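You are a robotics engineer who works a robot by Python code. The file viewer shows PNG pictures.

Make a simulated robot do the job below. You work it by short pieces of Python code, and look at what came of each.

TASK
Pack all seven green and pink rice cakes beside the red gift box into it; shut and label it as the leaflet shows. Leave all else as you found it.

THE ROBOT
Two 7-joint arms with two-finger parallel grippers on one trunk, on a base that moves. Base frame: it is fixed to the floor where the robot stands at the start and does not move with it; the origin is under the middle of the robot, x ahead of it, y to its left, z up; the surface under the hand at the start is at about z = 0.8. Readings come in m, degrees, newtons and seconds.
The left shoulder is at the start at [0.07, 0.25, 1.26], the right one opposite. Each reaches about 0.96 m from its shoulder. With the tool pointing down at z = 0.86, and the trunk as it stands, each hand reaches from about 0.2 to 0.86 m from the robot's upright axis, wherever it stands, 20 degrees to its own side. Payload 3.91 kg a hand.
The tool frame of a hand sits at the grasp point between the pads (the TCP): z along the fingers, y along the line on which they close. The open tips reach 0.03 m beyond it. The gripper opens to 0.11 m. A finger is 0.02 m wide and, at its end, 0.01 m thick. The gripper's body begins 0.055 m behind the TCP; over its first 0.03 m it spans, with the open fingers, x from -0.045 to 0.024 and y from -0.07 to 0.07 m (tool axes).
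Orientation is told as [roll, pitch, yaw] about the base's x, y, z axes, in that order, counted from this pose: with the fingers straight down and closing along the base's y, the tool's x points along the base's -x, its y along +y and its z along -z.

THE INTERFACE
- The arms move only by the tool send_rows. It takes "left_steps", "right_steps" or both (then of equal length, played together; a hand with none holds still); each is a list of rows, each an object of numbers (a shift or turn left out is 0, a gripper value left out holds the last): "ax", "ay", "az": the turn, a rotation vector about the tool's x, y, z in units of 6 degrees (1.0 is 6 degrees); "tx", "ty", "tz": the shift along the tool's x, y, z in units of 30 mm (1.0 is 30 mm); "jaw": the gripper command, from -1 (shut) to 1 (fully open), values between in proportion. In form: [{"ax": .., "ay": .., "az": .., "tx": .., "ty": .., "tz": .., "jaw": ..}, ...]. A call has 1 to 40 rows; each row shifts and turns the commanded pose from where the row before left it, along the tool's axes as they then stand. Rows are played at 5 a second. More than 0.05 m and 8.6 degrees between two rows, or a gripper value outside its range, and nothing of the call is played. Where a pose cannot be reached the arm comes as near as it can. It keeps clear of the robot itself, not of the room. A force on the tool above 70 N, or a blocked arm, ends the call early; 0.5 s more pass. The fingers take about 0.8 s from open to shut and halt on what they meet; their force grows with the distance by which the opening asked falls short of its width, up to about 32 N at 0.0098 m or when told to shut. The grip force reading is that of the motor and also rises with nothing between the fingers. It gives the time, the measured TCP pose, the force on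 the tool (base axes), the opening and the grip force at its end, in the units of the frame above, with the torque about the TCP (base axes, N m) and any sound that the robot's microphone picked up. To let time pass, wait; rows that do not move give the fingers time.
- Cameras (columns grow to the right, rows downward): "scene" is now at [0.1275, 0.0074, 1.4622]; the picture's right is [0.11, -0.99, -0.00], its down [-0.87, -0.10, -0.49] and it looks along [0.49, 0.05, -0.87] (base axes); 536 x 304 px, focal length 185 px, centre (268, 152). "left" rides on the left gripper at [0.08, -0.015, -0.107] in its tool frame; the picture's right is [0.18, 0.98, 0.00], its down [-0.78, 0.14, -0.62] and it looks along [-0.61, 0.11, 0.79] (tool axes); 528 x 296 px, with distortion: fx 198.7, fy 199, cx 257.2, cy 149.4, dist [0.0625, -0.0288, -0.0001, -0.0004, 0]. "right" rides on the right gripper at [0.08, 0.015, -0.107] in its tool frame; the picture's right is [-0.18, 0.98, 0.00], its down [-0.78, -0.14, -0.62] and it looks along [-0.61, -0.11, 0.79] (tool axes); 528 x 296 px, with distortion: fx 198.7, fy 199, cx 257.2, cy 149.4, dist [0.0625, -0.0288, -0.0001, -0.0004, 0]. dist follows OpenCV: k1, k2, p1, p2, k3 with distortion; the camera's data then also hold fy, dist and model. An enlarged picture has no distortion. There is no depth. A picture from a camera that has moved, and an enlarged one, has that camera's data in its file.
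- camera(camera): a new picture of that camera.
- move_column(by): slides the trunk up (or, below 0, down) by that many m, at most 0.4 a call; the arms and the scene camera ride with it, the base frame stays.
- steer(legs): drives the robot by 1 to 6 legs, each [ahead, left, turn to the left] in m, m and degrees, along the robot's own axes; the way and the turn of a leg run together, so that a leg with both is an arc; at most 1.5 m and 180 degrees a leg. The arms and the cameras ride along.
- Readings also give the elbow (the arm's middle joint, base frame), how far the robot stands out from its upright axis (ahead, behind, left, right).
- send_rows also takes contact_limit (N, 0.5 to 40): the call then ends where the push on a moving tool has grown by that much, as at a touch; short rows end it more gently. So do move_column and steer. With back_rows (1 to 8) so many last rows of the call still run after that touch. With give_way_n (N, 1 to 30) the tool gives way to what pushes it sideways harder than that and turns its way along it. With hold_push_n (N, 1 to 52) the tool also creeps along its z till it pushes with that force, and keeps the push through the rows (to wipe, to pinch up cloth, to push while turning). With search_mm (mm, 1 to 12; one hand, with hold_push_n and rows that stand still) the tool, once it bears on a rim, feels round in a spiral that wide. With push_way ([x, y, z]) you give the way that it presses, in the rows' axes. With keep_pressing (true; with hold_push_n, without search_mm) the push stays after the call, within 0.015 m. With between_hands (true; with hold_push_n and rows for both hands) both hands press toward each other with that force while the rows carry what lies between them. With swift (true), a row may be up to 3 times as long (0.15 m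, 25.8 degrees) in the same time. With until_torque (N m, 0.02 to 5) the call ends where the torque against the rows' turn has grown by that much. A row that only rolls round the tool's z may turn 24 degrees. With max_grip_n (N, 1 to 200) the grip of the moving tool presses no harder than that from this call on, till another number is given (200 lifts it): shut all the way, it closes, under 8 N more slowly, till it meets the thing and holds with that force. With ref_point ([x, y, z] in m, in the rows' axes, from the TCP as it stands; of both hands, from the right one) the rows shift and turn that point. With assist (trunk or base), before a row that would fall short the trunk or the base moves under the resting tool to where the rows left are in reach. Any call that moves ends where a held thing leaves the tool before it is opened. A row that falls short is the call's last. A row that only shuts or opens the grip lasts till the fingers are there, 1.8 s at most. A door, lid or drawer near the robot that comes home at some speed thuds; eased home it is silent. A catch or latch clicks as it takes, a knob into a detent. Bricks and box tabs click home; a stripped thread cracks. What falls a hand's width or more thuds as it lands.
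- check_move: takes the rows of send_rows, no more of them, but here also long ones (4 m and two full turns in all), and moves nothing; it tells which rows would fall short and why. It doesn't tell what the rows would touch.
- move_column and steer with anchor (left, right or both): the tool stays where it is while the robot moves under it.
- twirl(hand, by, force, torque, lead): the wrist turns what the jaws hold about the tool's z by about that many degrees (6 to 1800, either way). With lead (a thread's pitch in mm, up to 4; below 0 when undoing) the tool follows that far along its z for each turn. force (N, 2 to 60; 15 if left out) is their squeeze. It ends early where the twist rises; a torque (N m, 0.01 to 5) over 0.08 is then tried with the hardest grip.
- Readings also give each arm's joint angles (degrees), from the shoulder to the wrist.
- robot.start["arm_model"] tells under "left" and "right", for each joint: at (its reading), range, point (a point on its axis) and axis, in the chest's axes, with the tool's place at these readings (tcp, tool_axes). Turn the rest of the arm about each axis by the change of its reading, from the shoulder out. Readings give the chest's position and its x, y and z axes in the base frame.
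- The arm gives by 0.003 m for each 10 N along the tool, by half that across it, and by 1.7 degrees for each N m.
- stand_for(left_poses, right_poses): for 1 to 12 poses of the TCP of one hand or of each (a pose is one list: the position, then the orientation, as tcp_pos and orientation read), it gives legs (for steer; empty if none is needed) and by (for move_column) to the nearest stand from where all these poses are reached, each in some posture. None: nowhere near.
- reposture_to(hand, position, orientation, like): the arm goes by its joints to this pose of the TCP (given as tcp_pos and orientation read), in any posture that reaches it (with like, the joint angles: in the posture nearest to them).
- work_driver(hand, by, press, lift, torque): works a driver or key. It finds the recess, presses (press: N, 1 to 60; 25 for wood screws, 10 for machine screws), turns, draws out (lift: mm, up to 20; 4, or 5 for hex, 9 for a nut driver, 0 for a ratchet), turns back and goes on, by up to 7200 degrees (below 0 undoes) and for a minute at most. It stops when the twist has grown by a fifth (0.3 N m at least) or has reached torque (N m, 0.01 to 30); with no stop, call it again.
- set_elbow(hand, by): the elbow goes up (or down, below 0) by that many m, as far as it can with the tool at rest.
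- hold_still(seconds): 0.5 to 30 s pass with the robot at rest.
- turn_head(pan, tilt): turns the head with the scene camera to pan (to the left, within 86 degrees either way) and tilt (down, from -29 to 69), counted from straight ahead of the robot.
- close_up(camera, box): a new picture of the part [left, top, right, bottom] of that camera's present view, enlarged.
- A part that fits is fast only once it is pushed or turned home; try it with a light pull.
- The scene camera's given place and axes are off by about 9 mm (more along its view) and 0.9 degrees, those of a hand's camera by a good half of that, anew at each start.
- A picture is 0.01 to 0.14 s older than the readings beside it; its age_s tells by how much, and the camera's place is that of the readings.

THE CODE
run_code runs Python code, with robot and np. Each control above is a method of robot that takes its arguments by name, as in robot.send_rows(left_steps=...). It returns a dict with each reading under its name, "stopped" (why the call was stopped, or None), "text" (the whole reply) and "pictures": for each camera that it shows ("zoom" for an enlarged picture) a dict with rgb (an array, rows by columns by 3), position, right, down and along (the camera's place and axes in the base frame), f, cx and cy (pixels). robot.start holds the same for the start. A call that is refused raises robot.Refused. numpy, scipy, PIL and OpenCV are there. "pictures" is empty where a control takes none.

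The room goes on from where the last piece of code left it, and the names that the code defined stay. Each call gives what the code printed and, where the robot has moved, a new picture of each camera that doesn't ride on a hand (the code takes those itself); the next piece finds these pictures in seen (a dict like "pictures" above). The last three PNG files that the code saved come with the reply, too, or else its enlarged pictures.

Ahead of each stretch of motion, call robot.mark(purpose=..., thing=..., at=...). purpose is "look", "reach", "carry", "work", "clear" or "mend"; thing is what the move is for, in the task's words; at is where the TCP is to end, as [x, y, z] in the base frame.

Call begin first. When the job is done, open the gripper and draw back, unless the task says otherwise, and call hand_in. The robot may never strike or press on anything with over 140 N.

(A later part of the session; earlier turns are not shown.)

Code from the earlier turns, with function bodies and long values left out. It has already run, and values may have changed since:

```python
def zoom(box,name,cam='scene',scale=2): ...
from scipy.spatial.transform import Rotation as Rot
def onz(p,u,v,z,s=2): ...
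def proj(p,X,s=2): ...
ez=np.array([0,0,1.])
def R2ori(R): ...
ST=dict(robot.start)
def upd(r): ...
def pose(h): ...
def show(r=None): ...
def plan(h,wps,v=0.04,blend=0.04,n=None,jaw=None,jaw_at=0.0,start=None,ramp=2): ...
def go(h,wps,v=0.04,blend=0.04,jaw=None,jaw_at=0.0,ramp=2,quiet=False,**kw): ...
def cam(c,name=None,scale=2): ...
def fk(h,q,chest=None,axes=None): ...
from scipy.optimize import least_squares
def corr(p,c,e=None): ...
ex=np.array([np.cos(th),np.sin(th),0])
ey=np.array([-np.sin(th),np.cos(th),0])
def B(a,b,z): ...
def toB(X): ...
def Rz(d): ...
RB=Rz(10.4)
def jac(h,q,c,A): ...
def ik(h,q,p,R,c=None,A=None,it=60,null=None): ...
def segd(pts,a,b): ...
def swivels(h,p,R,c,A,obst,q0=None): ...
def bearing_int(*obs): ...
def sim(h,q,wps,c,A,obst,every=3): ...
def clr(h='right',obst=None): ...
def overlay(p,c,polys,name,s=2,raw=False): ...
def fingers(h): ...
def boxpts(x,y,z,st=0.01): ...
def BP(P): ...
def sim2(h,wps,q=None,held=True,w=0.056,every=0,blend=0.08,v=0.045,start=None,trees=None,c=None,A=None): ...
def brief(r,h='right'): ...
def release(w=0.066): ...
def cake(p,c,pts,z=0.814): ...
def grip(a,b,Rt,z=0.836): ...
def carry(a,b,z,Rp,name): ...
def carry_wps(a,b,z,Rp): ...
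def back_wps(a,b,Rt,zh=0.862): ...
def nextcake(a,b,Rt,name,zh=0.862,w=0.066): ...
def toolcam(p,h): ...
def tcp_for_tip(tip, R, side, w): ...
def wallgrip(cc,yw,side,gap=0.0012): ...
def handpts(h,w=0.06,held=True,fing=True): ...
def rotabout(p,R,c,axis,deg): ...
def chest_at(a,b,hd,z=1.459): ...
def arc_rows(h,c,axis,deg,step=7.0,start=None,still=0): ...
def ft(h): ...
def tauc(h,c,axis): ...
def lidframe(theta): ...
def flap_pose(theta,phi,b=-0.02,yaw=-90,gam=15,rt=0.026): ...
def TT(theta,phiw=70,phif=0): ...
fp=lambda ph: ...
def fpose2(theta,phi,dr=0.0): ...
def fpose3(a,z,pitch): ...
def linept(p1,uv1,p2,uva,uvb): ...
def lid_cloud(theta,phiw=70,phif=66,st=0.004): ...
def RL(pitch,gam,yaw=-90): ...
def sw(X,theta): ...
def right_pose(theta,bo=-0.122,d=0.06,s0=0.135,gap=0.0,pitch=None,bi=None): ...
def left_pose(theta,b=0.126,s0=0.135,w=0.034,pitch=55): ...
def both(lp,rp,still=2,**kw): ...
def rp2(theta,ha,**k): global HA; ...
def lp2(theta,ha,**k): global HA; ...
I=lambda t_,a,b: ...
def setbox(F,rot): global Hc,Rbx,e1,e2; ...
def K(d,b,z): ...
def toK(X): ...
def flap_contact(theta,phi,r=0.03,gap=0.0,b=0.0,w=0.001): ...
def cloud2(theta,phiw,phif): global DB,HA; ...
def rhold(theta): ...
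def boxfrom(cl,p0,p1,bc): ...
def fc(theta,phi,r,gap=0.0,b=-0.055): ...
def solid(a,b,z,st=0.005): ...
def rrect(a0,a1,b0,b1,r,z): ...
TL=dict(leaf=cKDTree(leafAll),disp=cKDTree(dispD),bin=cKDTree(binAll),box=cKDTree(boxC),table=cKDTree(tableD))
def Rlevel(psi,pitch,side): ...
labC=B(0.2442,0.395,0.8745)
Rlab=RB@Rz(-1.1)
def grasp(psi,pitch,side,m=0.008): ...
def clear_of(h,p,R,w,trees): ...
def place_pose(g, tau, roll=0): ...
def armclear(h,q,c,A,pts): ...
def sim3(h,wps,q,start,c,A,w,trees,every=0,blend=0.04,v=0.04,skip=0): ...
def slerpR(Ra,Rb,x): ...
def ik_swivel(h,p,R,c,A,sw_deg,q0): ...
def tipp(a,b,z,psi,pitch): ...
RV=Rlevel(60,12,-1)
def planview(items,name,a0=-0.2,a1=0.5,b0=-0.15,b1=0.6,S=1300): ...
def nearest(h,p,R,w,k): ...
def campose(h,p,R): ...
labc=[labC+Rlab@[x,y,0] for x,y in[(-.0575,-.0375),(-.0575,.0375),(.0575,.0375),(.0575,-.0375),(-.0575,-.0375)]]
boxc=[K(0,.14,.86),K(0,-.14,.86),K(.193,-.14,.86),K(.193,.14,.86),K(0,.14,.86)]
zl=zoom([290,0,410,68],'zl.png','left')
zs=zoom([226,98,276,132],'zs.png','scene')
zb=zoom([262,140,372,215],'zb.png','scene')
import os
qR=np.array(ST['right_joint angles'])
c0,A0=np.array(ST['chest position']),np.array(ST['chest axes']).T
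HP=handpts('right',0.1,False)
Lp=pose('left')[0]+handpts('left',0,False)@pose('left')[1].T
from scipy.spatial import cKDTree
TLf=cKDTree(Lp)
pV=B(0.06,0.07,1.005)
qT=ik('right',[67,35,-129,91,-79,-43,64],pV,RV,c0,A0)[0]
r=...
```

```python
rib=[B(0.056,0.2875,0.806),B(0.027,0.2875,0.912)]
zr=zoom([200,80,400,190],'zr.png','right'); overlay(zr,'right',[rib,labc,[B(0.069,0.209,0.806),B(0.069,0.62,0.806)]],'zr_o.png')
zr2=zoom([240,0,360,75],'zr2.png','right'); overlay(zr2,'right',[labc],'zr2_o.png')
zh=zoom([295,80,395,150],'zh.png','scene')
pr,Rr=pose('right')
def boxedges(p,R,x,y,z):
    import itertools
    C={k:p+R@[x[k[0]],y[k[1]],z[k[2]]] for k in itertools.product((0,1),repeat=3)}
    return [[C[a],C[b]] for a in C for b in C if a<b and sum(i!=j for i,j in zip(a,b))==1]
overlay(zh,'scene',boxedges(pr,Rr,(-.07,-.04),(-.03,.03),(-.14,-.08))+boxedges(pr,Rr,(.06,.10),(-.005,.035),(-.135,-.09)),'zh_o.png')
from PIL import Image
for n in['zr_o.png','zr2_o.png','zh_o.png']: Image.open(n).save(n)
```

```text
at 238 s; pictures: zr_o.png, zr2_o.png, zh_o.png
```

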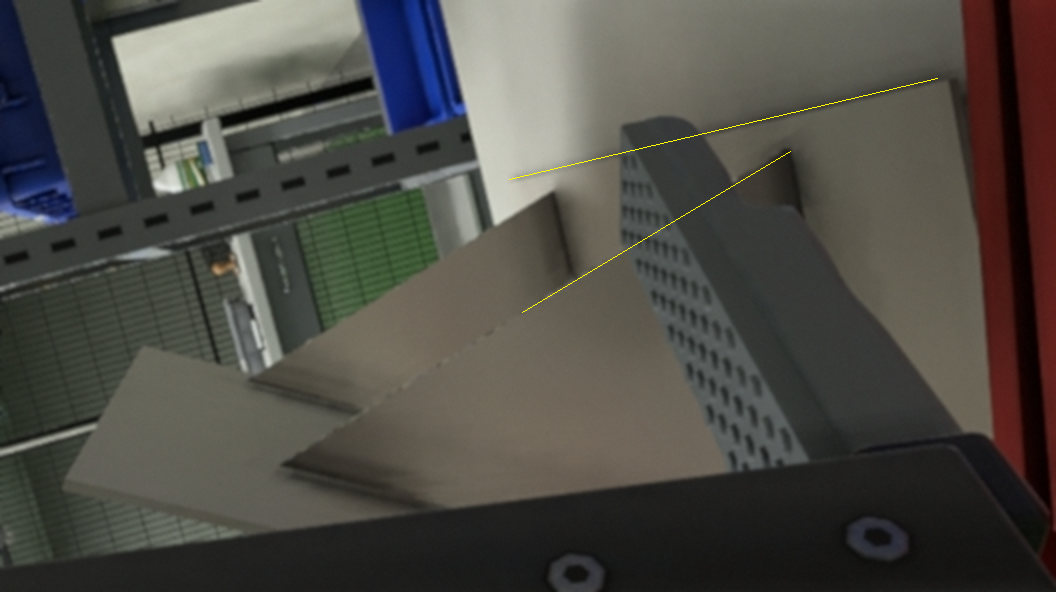

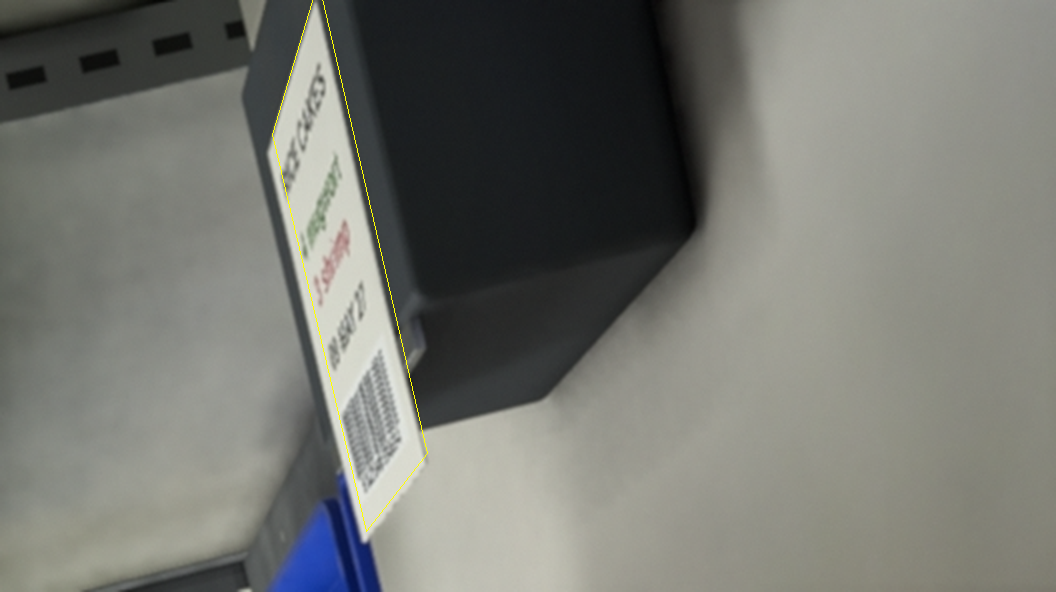

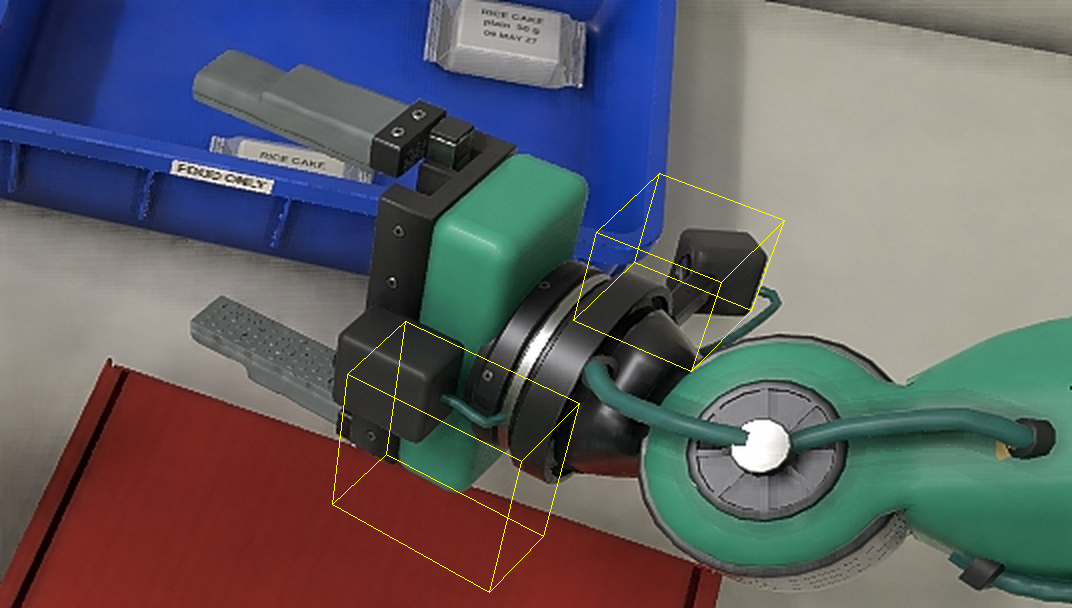

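```python
def handpts(h,w=0.06,held=True,fing=True):
    s=1 if h=='right' else -1; hw=max(0.056,w/2+0.017)
    L=[boxpts((-.026,.026),(-hw,hw),(-.11,-.055)),boxpts((.06,.10),(s*.015-.02,s*.015+.02),(-.145,-.10)),boxpts((.03,.09),(-.012,.03) if s>0 else (-.03,.012),(-.16,-.125)),boxpts((-.05,-.024),(-.022,.022),(-.10,-.055)),boxpts((-.052,-.04),(-.008,.008),(-.135,-.09))]
    L.append(np.array([(0.047*np.cos(a),0.047*np.sin(a),z) for a in np.linspace(0,6.28,24) for z in np.arange(-.24,-.11,.01)]))
    if fing:
      for sg in(-1,1): L+=[boxpts((-.01,.01),(sg*w/2,sg*(w/2+.01)),(0,.03),.005),boxpts((-.01,.01),(sg*w/2,sg*(w/2+.015)),(-.055,0),.007)]
    if held: L.append(boxpts((-.045,.045),(-.027,.027),(.012,.035)))
    return np.vstack(L)
ribpts=np.array([B(0.056-0.029*s,0.2875,0.806+0.106*s) for s in np.linspace(0,1.9,60)])
TL['leaf']=cKDTree(np.vstack([TL['leaf'].data,ribpts]))
cL,AL_=np.array(ST['chest position']),np.array(ST['chest axes']).T
qR=np.array(ST['right_joint angles'])
labC=labC-0.003*ex
for psi in(50,53,56):
    w=[tipp(0.165,0.27,0.93,psi+2,14),tipp(0.187,0.335,0.8765,psi,11),grasp(psi,5,-1,0.004)]
    print(psi,[clear_of('right',*x,0.035,TL) for x in w])
    sim3('right',w,qR,pose('right'),cL,AL_,0.035,TL,v=0.015,blend=0.02)
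```

```text
50 [{'leaf': 0.054, 'disp': 0.096, 'bin': 0.082, 'box': 0.049, 'table': 0.095}, {'leaf': 0.035, 'disp': 0.028, 'bin': 0.055, 'box': 0.017, 'table': 0.037}, {'leaf': 0.006, 'disp': 0.015, 'bin': 0.048, 'box': 0.038, 'table': 0.025}]
   27 rows err 0.000 min [  69.   -4. -126.   54.  -50.  -37.   40.] max [  91.   47. -117.  118.  -32.  -31.   54.] 
     {'leaf': (0.006, [0.18, 0.38, 0.88]), 'disp': (0.015, [0.18, 0.38, 0.88]), 'bin': (0.046, [0.18, 0.36, 0.88]), 'box': (0.013, [0.17, 0.33, 0.88]), 'table': (0.025, [0.18, 0.38, 0.88]), 'arm': (0.024, [0.17, 0.31, 0.89])}
53 [{'leaf': 0.061, 'disp': 0.096, 'bin': 0.082, 'box': 0.049, 'table': 0.095}, {'leaf': 0.041, 'disp': 0.027, 'bin': 0.046, 'box': 0.016, 'table': 0.037}, {'leaf': 0.015, 'disp': 0.015, 'bin': 0.04, 'box': 0.033, 'table': 0.025}]
   27 rows err 0.000 min [  68.   -3. -126.   53.  -56.  -35.   42.] max [  91.   47. -116.  118.  -37.  -30.   58.] 
     {'leaf': (0.015, [0.18, 0.38, 0.88]), 'disp': (0.015, [0.18, 0.38, 0.88]), 'bin': (0.038, [0.18, 0.36, 0.88]), 'box': (0.011, [0.17, 0.33, 0.88]), 'table': (0.025, [0.18, 0.38, 0.88]), 'arm': (0.02, [0.17, 0.32, 0.88])}
56 [{'leaf': 0.069, 'disp': 0.096, 'bin': 0.077, 'box': 0.048, 'table': 0.095}, {'leaf': 0.044, 'disp': 0.027, 'bin': 0.037, 'box': 0.015, 'table': 0.037}, {'leaf': 0.024, 'disp': 0.015, 'bin': 0.032, 'box': 0.029, 'table': 0.025}]
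   27 rows err 0.000 min [  67.   -2. -126.   52.  -65.  -32.   43.] max [  91.   47. -114.  118.  -42.  -29.   64.] 
     {'leaf': (0.024, [0.18, 0.37, 0.88]), 'disp': (0.015, [0.18, 0.38, 0.88]), 'bin': (0.03, [0.18, 0.36, 0.88]), 'box': (0.009, [0.18, 0.35, 0.88]), 'table': (0.025, [0.18, 0.38, 0.88]), 'arm': (0.018, [0.17, 0.32, 0.88])}
at 238 s; pictures: none, as the robot has not moved
```

```python
w=[tipp(0.165,0.27,0.935,58,17),tipp(0.188,0.338,0.8765,56,15)]
sim3('right',w,qR,pose('right'),cL,AL_,0.035,TL,v=0.035,blend=0.04)
rows,_=plan('right',w,0.035,0.04,jaw=0.035)
c=robot.check_move(right_steps=rows); print(c['text'][:400])
robot.mark(purpose='reach',thing='label on the dispenser',at=w[-1][0].tolist())
r=go('right',w,v=0.035,blend=0.04,jaw=0.035)
pr,Rr=pose('right'); print(toB(pr+0.03*Rr[:,2]))
prr=cam('right','r.png')
labc=[labC+Rlab@[x,y,0] for x,y in[(-.0575,-.0375),(-.0575,.0375),(.0575,.0375),(.0575,-.0375),(-.0575,-.0375)]]
zr2=zoom([190,50,350,150],'zr2.png','right'); overlay(zr2,'right',[labc],'zr2_o.png')
zl=zoom([270,0,390,68+10],'zl.png','left')
for n in['r.png','zr2_o.png','zl.png']: Image.open(n).save(n)
```

```text
11 rows err 0.000 min [  75.    7. -126.   69.  -50.  -32.   42.] max [  91.   46. -119.  117.  -36.  -27.   48.] 
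     {'leaf': (0.048, [0.17, 0.31, 0.88]), 'disp': (0.024, [0.17, 0.31, 0.88]), 'bin': (0.038, [0.17, 0.31, 0.88]), 'box': (0.031, [0.17, 0.31, 0.88]), 'table': (0.043, [0.17, 0.31, 0.88]), 'arm': (0.032, [0.17, 0.31, 0.88])}
every row is in reach
stopped: None
left [0.4556, 0.2982, 1.1467] [18.2, -0.2, -79.6] F [0.6, -0.1, -0.2] open 0.001 g 0.0 elb [0.1726, 0.5406, 1.1865] q [76.2, 43.3, -59.3, 119.0, 74.5, -103.9, -32.5]
right [0.6412, 0.304, 0.8844] [-75.2, 0.3, 156.2] F [0.8, 0.1, 1.3] open 0.035 g 0.1 elb [0.5371, -0.1734, 1.1421] q [76.4, 7.7, -119.4, 71.2, -40.8, -28.2, 46.0]
  | right joints allow a turn about the tool's z of: [300.0, -240.0]
  | robot x, y, heading: [0.0097, -0.0641, 20.9]
[0.189  0.3374 0.8767]
at 241 s; pictures: scene, r.png, zr2_o.png, zl.png
```

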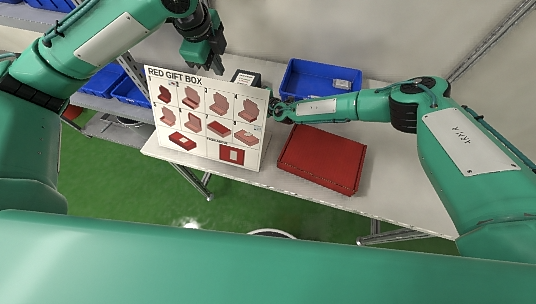

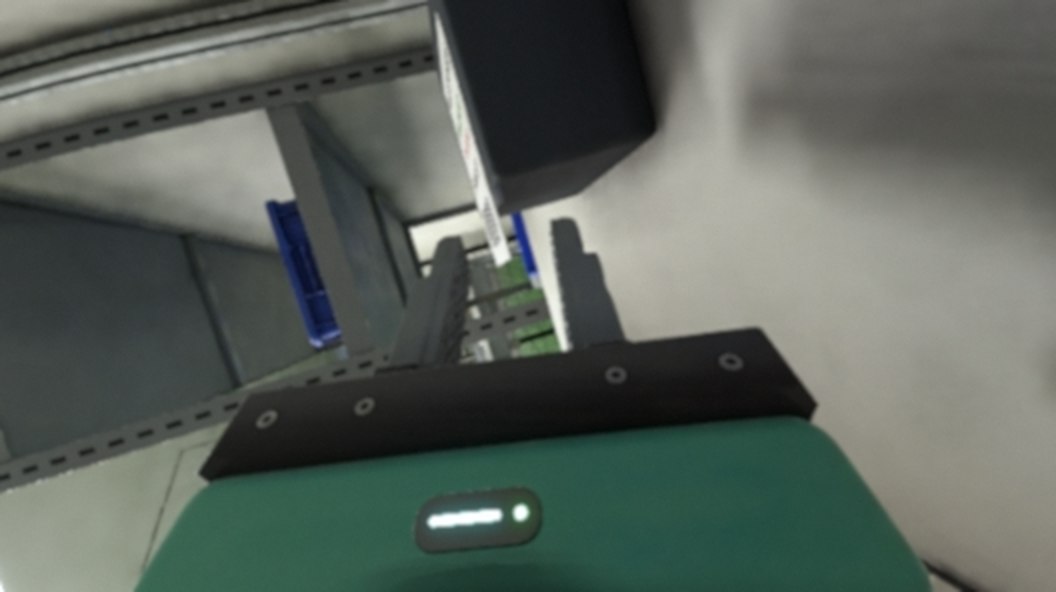

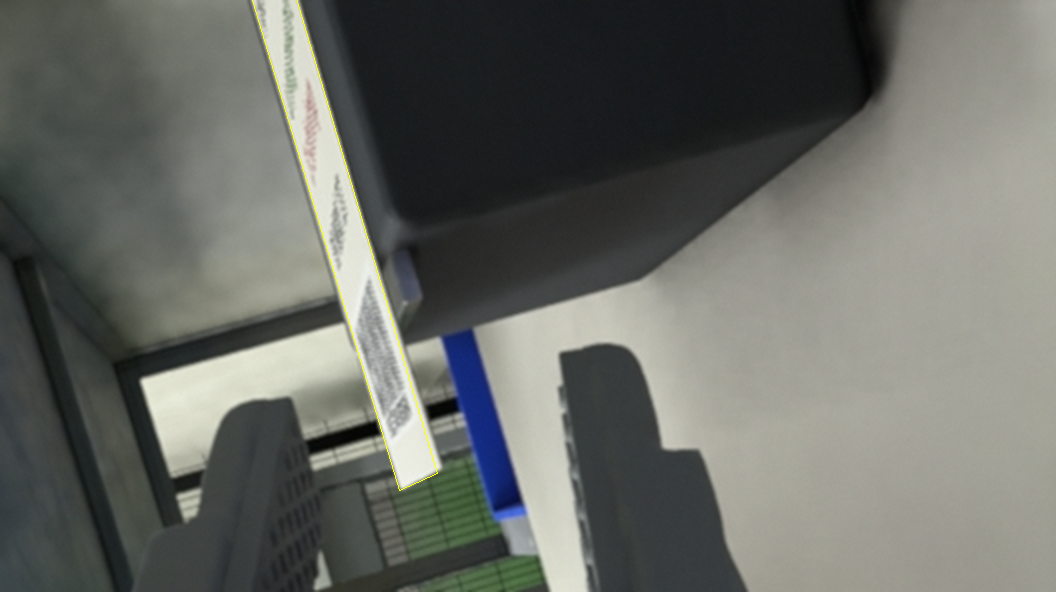

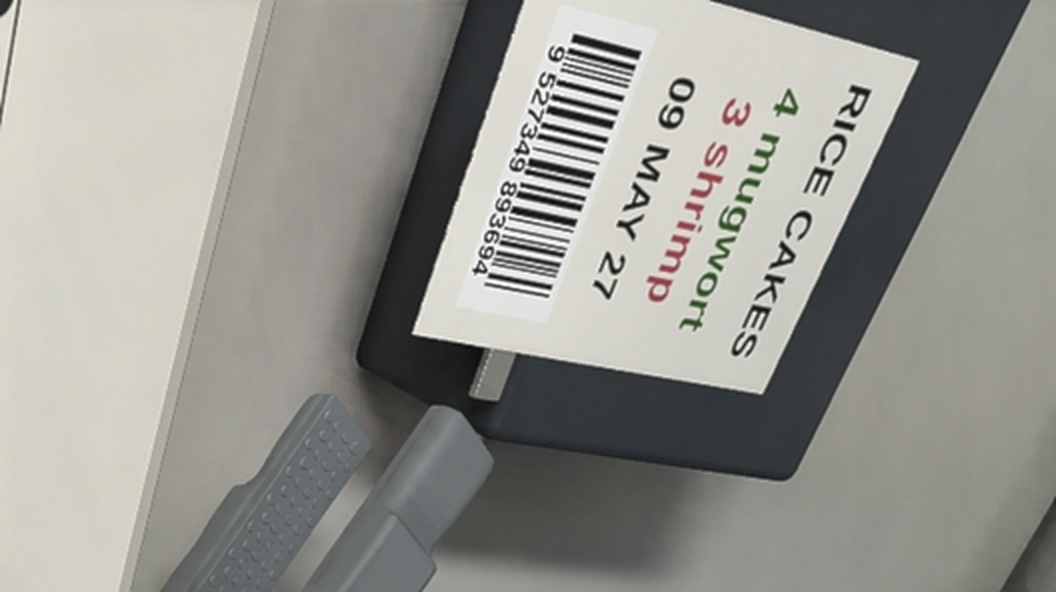

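```python
cl=corr(zl,'left')
for n,uv,z in[('near right',(412,334),0.8745),('far right',(763,394),0.8745),('far left',(919,61),0.8745),('bar front',(486,349),0.873),('bar end',(472,396),0.873)]:
    print(n,toB(onz(cl,*uv,z)).round(4))
tips=[[pr+Rr@[x,s*0.0175,z] for x,z in[(-.01,0),(-.01,.03),(.01,.03),(.01,0)]] for s in(-1,1)]
overlay(zl,'left',tips+[labc],'zl_o.png'); overlay(zr2,'right',tips+[labc],'zr2_o.png')
g=grasp(56,6,-1,0.004); print(toB(g[0]+g[1]@[0.01,0,0.03]),toB(g[0]+g[1]@[-0.01,0,0.03]),toB(labc[0]))
```

```text
near right [0.1837 0.3552 0.8745]
far right [0.2988 0.3529 0.8745]
far left [0.3    0.4289 0.8745]
bar front [0.2073 0.354  0.873 ]
bar end [0.208  0.3429 0.873 ]
[0.2048 0.3943 0.8745] [0.1882 0.4055 0.8745] [0.183  0.3586 0.8745]
at 241 s; pictures: zl_o.png, zr2_o.png
```

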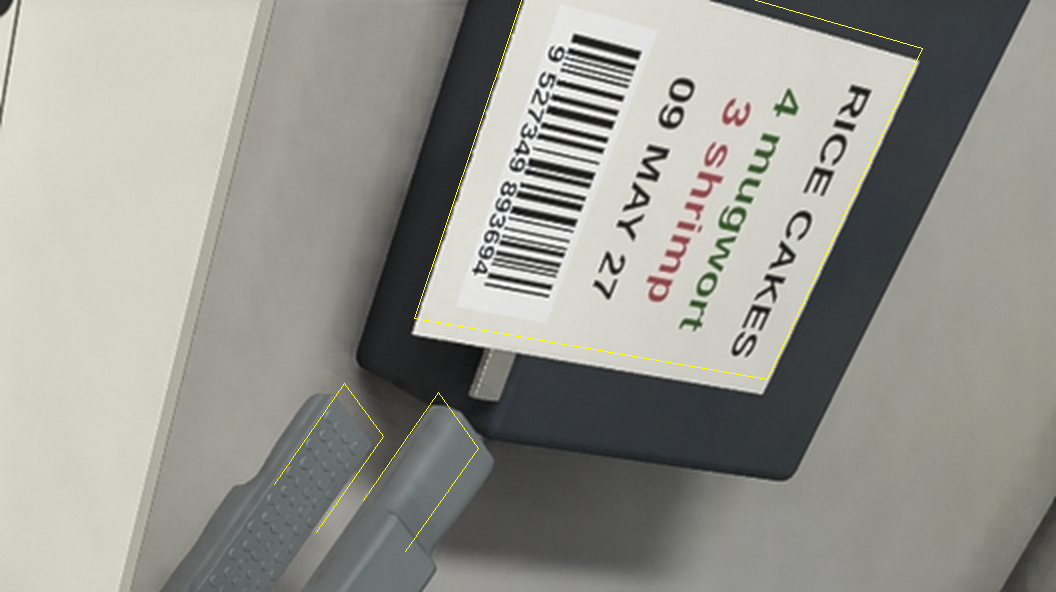

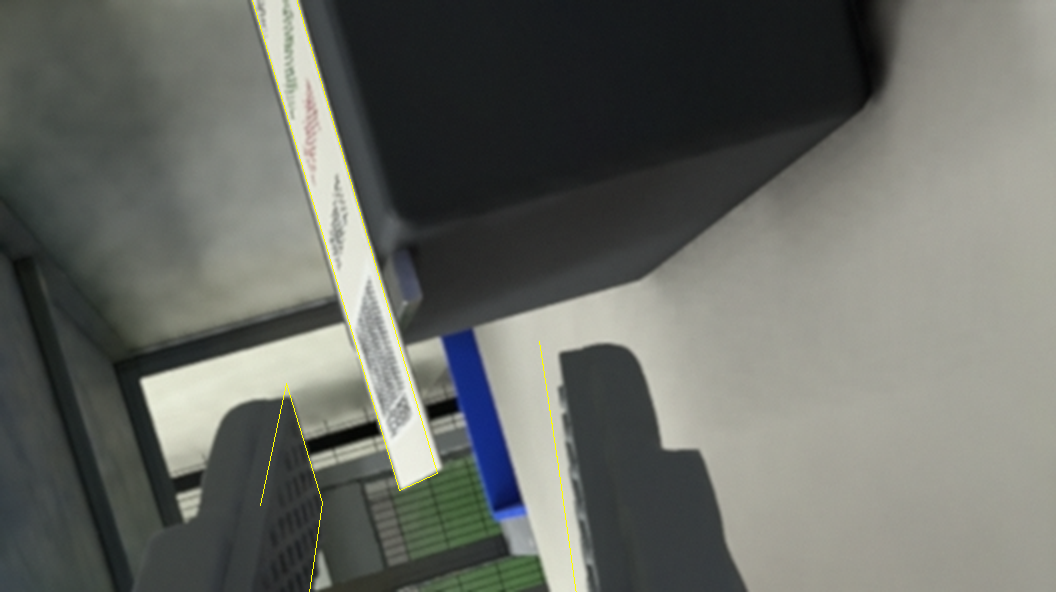

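```python
def pinch(psi,pitch,roll,m,dz,depth=0.021):
    R=Rlevel(psi,pitch,-1)
    best=max((R@Rot.from_euler('z',s*roll,degrees=True).as_matrix() for s in(1,-1)),key=lambda Q:Q[2,0])
    tip=labC+Rlab@[-0.0575+depth-0.01*np.sin(np.radians(psi)),m,dz]; return tip-0.03*best[:,2],best
g=pinch(56,4.5,3,0.004,0.0025)
qR=np.array(ST['right_joint angles'])
w=[tipp(0.195,0.378,0.8765,56,10),g]
q=sim3('right',w,qR,pose('right'),cL,AL_,0.03,TL,v=0.006,blend=0.02)
print(clear_of('right',*g,0.025,TL),'normal',RB.T@g[1][:,1])
robot.mark(purpose='reach',thing='label on the dispenser',at=g[0].tolist())
r=go('right',w,v=0.015,blend=0.02,jaw=0.022,jaw_at=0.6,contact_limit=4)
pr,Rr=pose('right'); print(toB(pr+0.03*Rr[:,2]),toB(g[0]+0.03*g[1][:,2]),ft('right'))
prr=cam('right','r.png')
zr2=zoom([190,50,350,150],'zr2.png','right')
zl=zoom([270,0,390,78],'zl.png','left')
```

```text
15 rows err 0.000 min [  68.   -2. -119.   52.  -65.  -30.   48.] max [  75.    7. -114.   69.  -43.  -27.   61.] 
     {'leaf': (0.024, [0.18, 0.38, 0.88]), 'disp': (0.009, [0.18, 0.37, 0.88]), 'bin': (0.029, [0.18, 0.36, 0.88]), 'box': (0.021, [0.18, 0.35, 0.88]), 'table': (0.026, [0.18, 0.38, 0.88]), 'arm': (0.028, [0.18, 0.38, 0.88])}
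{'leaf': 0.024, 'disp': 0.008, 'bin': 0.031, 'box': 0.029, 'table': 0.026} normal [-0.0004 -0.0942 -0.9956]
stopped: None
left [0.4556, 0.2981, 1.1466] [18.2, -0.2, -79.6] F [-0.3, -0.1, 0.0] open 0.001 g 0.1 elb [0.1726, 0.5406, 1.1865] q [76.1, 43.2, -59.4, 119.0, 74.4, -103.9, -32.5]
right [0.6365, 0.3659, 0.8785] [-85.3, 2.6, 156.7] F [0.2, 0.7, -1.4] open 0.022 g 0.0 elb [0.4971, -0.1226, 1.0889] q [67.7, -0.8, -112.8, 54.6, -62.9, -30.3, 58.3]
  | right joints allow a turn about the tool's z of: [120.0, -250.0]
  | robot x, y, heading: [0.0097, -0.0641, 20.9]
[0.1959 0.4    0.876 ] [0.1965 0.3999 0.877 ] (array([ 0.3,  0.7, -1.4]), array([-0.02,  0.  ,  0.03]))
at 245 s; pictures: scene, r.png, zr2.png, zl.png
```

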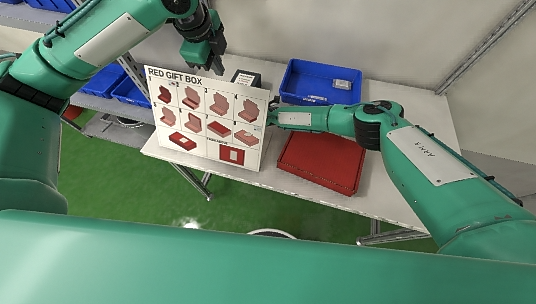

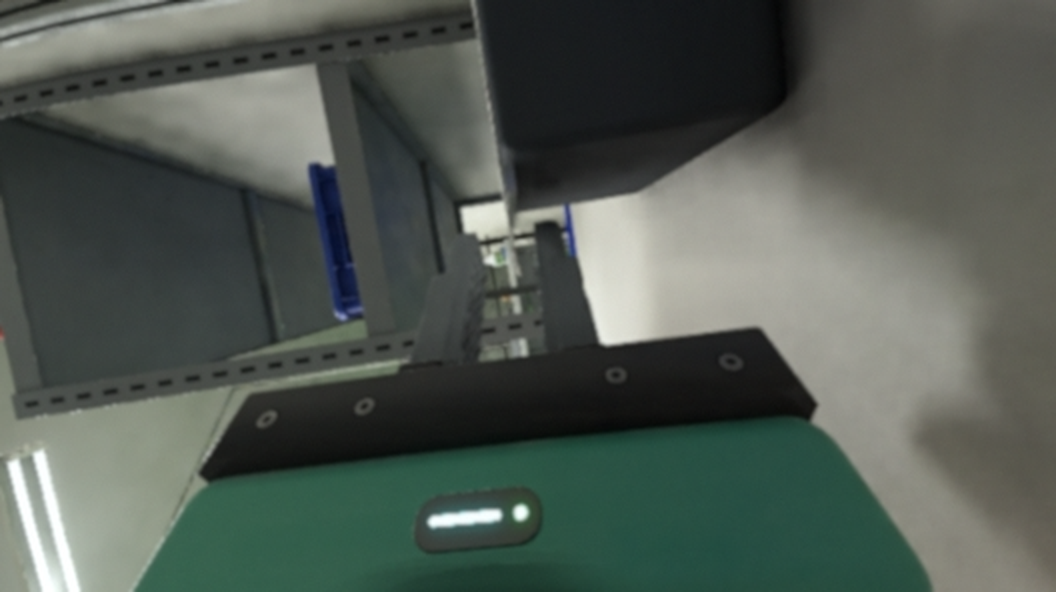

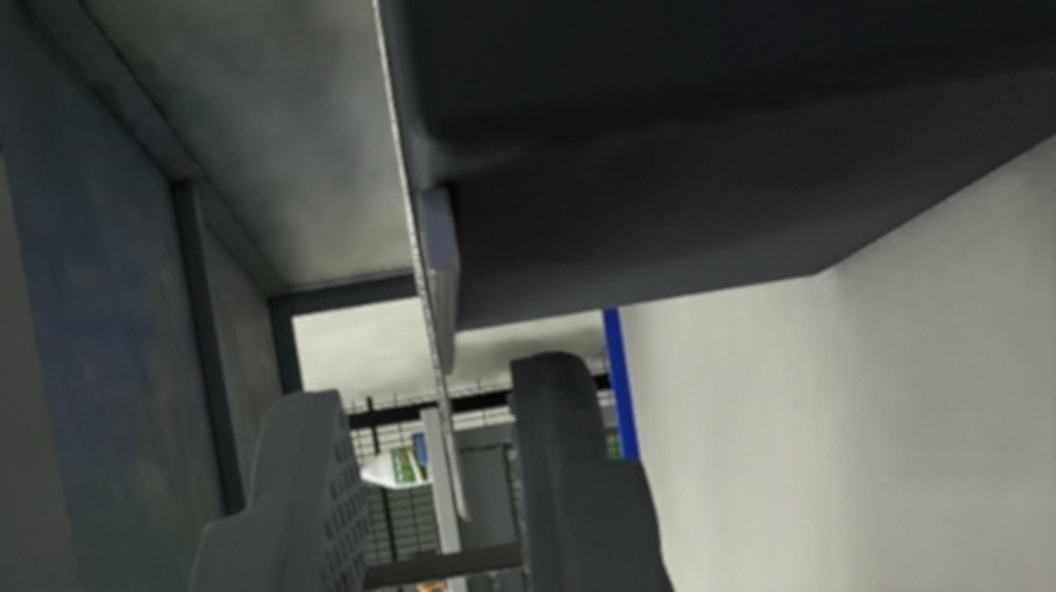

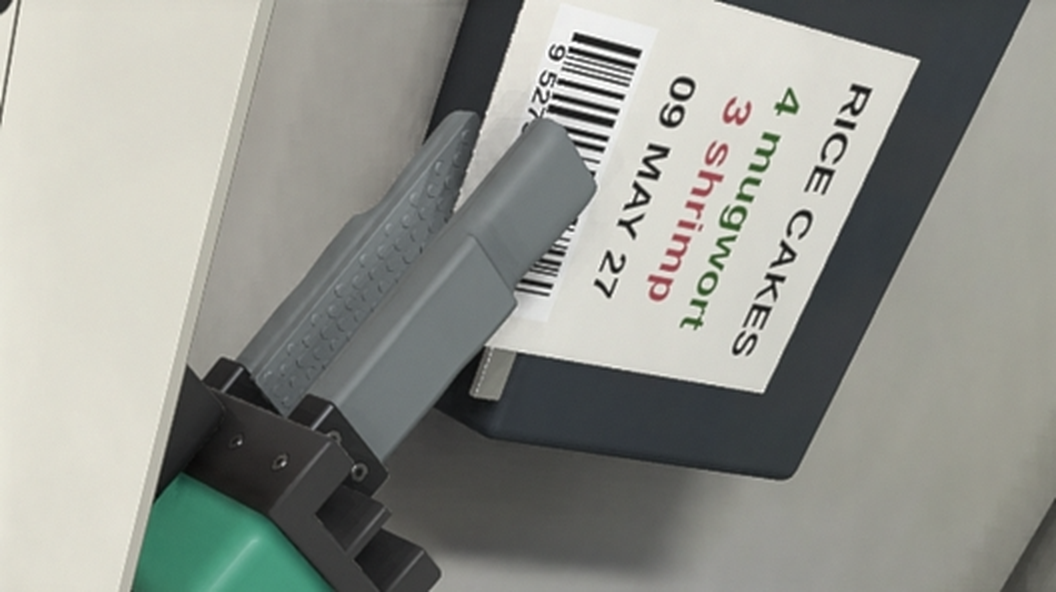

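```python
robot.mark(purpose='reach',thing='label on the dispenser',at=pr.tolist())
r=upd(robot.send_rows(right_steps=[{'jaw':-1}],max_grip_n=25)); brief(r); print(ft('right')); print([l for l in r['text'].split('\n') if 'sound' in l or 'heard' in l])
zr2=zoom([190,0,350,150],'zr2.png','right')
zl=zoom([270,0,390,78],'zl.png','left')
```

```text
None | B [0.1787 0.3753 0.8786] ori [-85.5, 2.9, 156.5] F [-0.5, 0.7, -0.1] w 0.0004 g 15.0 elb [-0.05 -0.08  1.08] []
(array([-0.4,  0.8, -0.1]), array([ 0.03, -0.01, -0.01]))
[]
at 246 s; pictures: scene, zr2.png, zl.png
```

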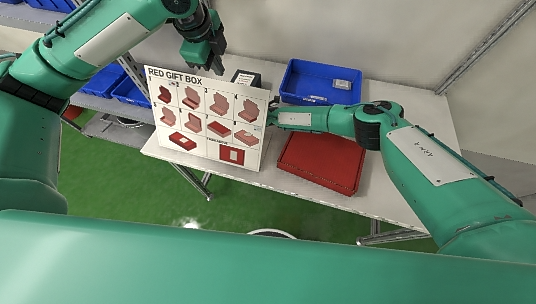

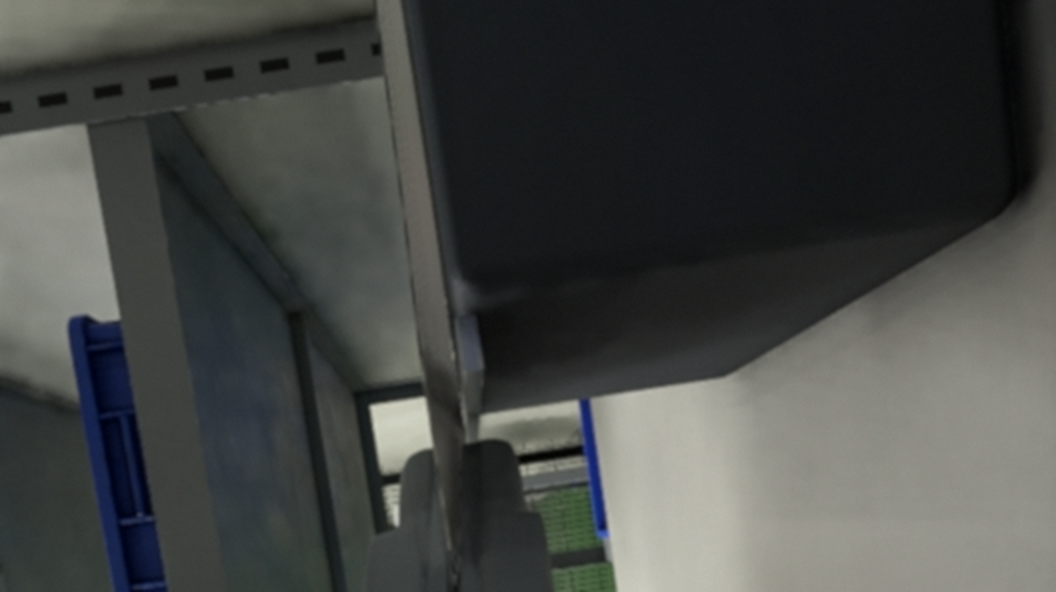

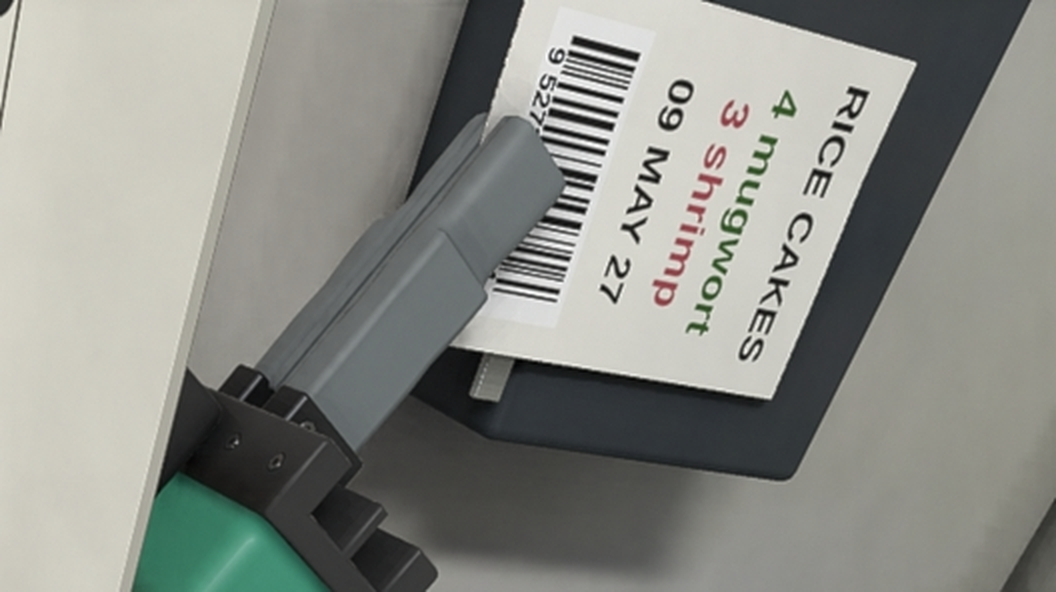

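```python
pr,Rr=pose('right'); gp=(pr.copy(),Rr.copy())
qR=np.array(ST['right_joint angles'])
w=[(pr+0.012*ez-0.004*ex-0.002*ey,Rr),(pr+0.05*ez-0.012*ex-0.025*ey,Rr)]
q=sim3('right',w,qR,pose('right'),cL,AL_,0.001,TL,v=0.006,blend=0.02)
robot.mark(purpose='carry',thing='label off the dispenser',at=w[-1][0].tolist())
r=go('right',w,v=0.015,blend=0.02,contact_limit=8)
print(ft('right')); print(r['text'][:300])
prr=cam('right','r.png')
zl=zoom([270,0,430,100],'zl.png','left')
zr2=zoom([130,0,400,170],'zr2.png','right')
```

```text
12 rows err 0.000 min [  67.   -2. -113.   53.  -64.  -32.   48.] max [  72.    5. -112.   67.  -53.  -30.   60.] 
     {'leaf': (0.023, [0.17, 0.37, 0.89]), 'disp': (0.007, [0.18, 0.38, 0.88]), 'bin': (0.033, [0.18, 0.38, 0.88]), 'box': (0.029, [0.18, 0.38, 0.88]), 'table': (0.027, [0.18, 0.38, 0.88]), 'arm': (0.029, [0.18, 0.38, 0.88])}
stopped: None
left [0.4556, 0.2983, 1.1466] [18.2, -0.2, -79.6] F [-0.8, -0.2, 1.0] open 0.001 g 0.1 elb [0.1706, 0.5397, 1.1823] q [76.0, 43.3, -59.4, 119.1, 74.3, -103.8, -32.5]
right [0.6282, 0.3374, 0.9283] [-85.5, 2.9, 156.4] F [0.4, 0.1, 0.1] open 0.0004 g 14.8 elb [0.5306, -0.1641, 1.124] q [73.2, 6.0, -112.6, 69.3, -51.2, -32.6, 46.5]
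  | right joints allow a turn about the tool's z of: [310.0, -240.0]
  | robot x, y, heading: [0.0097, -0.0641, 20.9]
(array([0.4, 0. , 0.1]), array([-0.03, -0.  ,  0.  ]))
time_s: 248.5
left_tcp_pos: [0.4556, 0.2983, 1.1466]
left_orientation: [18.2, -0.2, -79.6]
left_ft_force: [-0.8, -0.2, 1.0]
left_torque: [-0.02, 0.01, 0.03]
left_opening: 0.001
left_grasp_force: 0.1
left_joint angles: [76.0, 43.3, -59.4, 119.1, 74.3, -103.8, -32.5]
left_elbow: [0.1706, 0.5397, 1.182
at 249 s; pictures: scene, r.png, zl.png, zr2.png
```

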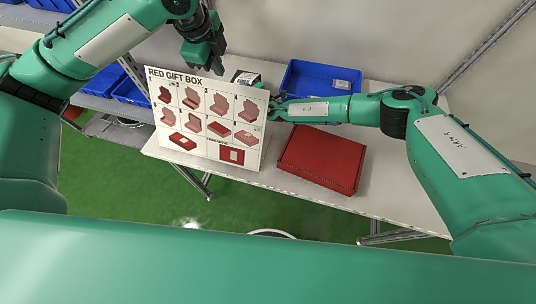

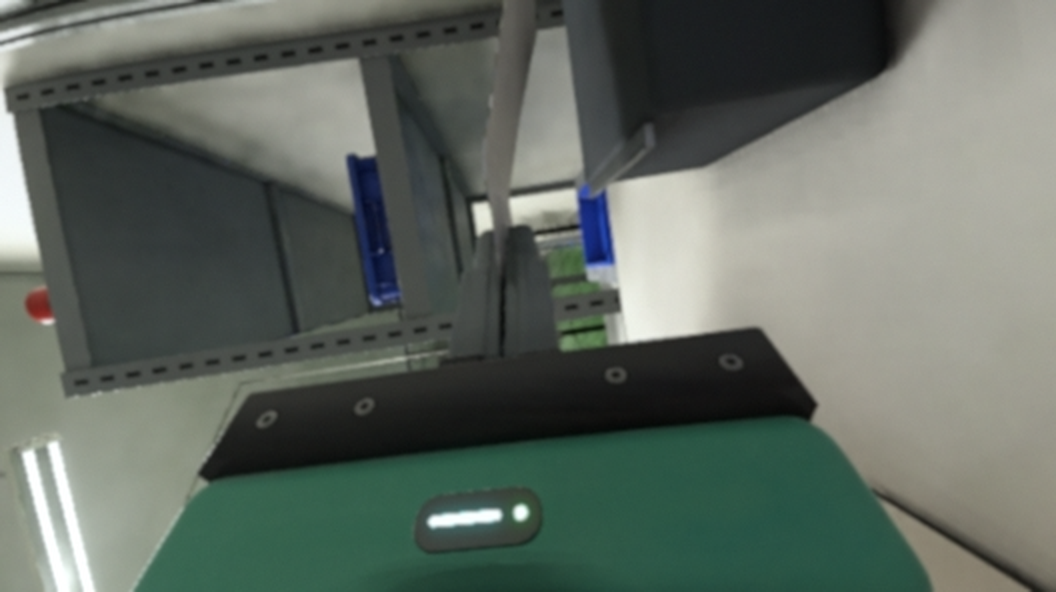

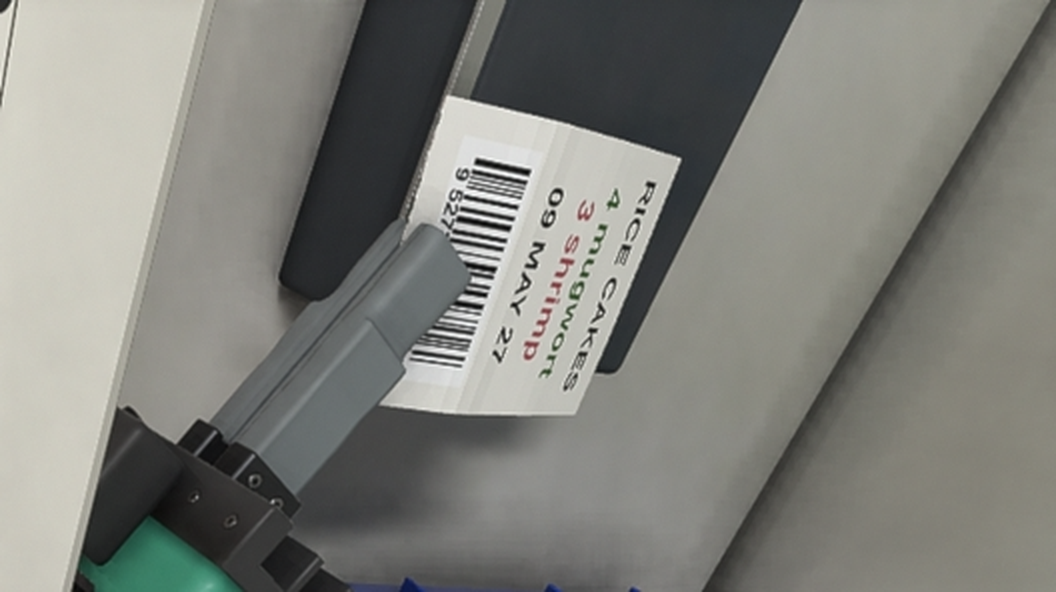

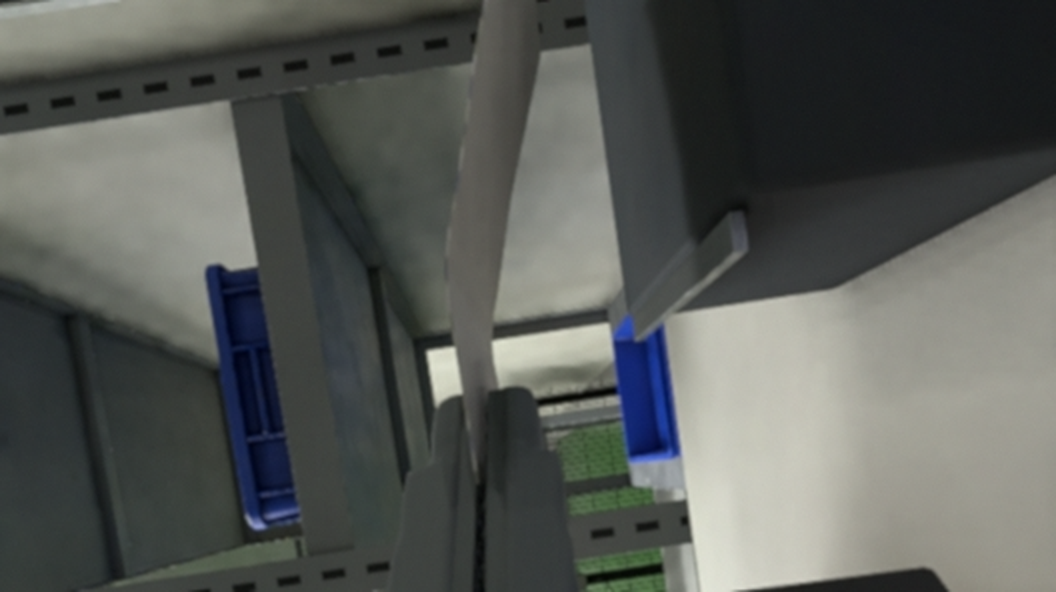

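```python
pr,Rr=pose('right')
zl2=zoom([320,10,380,80],'zl2.png','left')
zr3=zoom([215,0,305,140],'zr3.png','right')
print(zl2['rgb'].shape,zr3['rgb'].shape)
```

```text
(296, 528, 3) (296, 528, 3)
at 249 s; pictures: zl2.png, zr3.png
```

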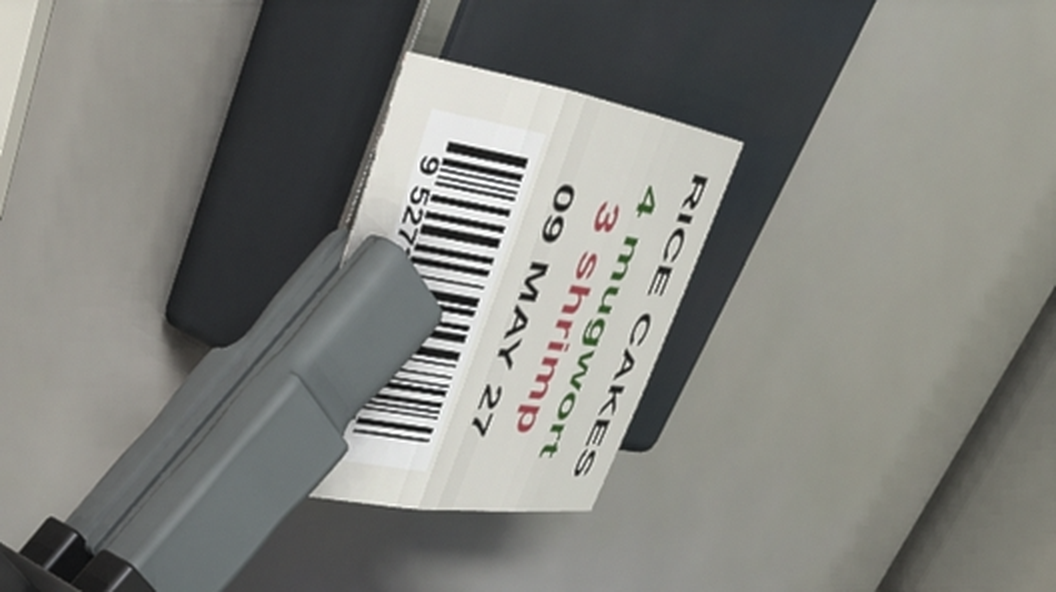

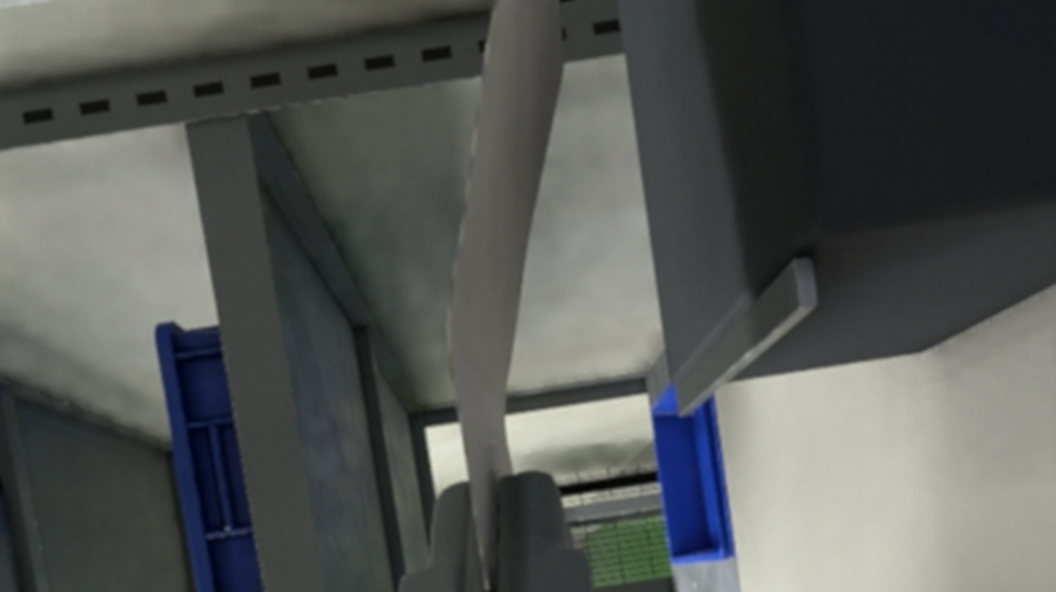

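```python
n_=-gp[1][:,1]; xl=Rlab[:,0]-n_*(Rlab[:,0]@n_); xl/=np.linalg.norm(xl); Rl0=np.array([xl,np.cross(n_,xl),n_]).T
o0=labC+Rlab@[-0.0575,0,0]; o0=o0-n_*((o0-gp[0])@n_)
oT0=gp[1].T@(o0-gp[0]); RT0=gp[1].T@Rl0
SEG=0.115/3
def labshape(o,R,k1,k2):
    P=[np.zeros(3)]; a=0
    for k in(0,k1,k2):
        a+=np.radians(k); P.append(P[-1]+SEG*np.array([np.cos(a),0,-np.sin(a)]))
    return [o+R@(p+[0,0.0375,0]) for p in P],[o+R@(p+[0,-0.0375,0]) for p in P]
def inhand(x,p,R):
    return p+R@(oT0+RT0@[x[0],x[1],0]),R@RT0@Rot.from_euler('z',x[2],degrees=True).as_matrix()
cl=corr(zl2,'left'); cl['position']=cl['position']+0.0032*ey-0.0005*ex; cr=corr(zr3,'right')
def dline(p,a,b):
    p,a,b=map(np.array,(p,a,b)); d=(b-a)/np.linalg.norm(b-a); return d[0]*(p-a)[1]-d[1]*(p-a)[0]
def res(x):
    L,Rt=labshape(*inhand(x,pr,Rr),x[3],x[4]); r=[]
    for c,X,uv,s in[(cl,L[0],(407,53),4),(cl,L[3],(743,143),4),(cl,Rt[3],(591,511),4),(cl,L[1],(572,90),10),(cl,Rt[1],(428,509),10),(cr,L[3],(563,62),4),(cr,L[1],(507,400),15),(cr,Rt[1],(449,325),15)]:
        r+=list((proj(c,X)-uv)/s)
    r.append(dline((310,496),proj(cl,Rt[0]),proj(cl,Rt[1]))/4)
    return np.array(r)
s=least_squares(res,[0,0,0,14,4],x_scale=[.001,.001,1,1,1]); xh=s.x; print(xh,s.fun.round(1))
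L,Rt=labshape(*inhand(xh,pr,Rr),xh[3],xh[4])
overlay(zl2,'left',[L+Rt[::-1]+[L[0]]],'o1.png'); overlay(zr3,'right',[L+Rt[::-1]+[L[0]]],'o2.png')
print([toB(x).round(3) for x in L+Rt])
```

```text
[ 0.0008  0.0004  0.1701 14.6593 10.0617] [ 0.5  0.5 -0.4  0.5  0.4 -0.8 -0.2  0.3 -0.7 -0.2 -0.2  0.  -0.7  0.8 -0.7  0.4  0.6]
[array([0.172, 0.407, 0.923]), array([0.211, 0.407, 0.923]), array([0.248, 0.405, 0.913]), array([0.283, 0.403, 0.897]), array([0.171, 0.333, 0.93 ]), array([0.209, 0.332, 0.93 ]), array([0.246, 0.33 , 0.92 ]), array([0.281, 0.328, 0.904])]
at 249 s; pictures: o1.png, o2.png
```

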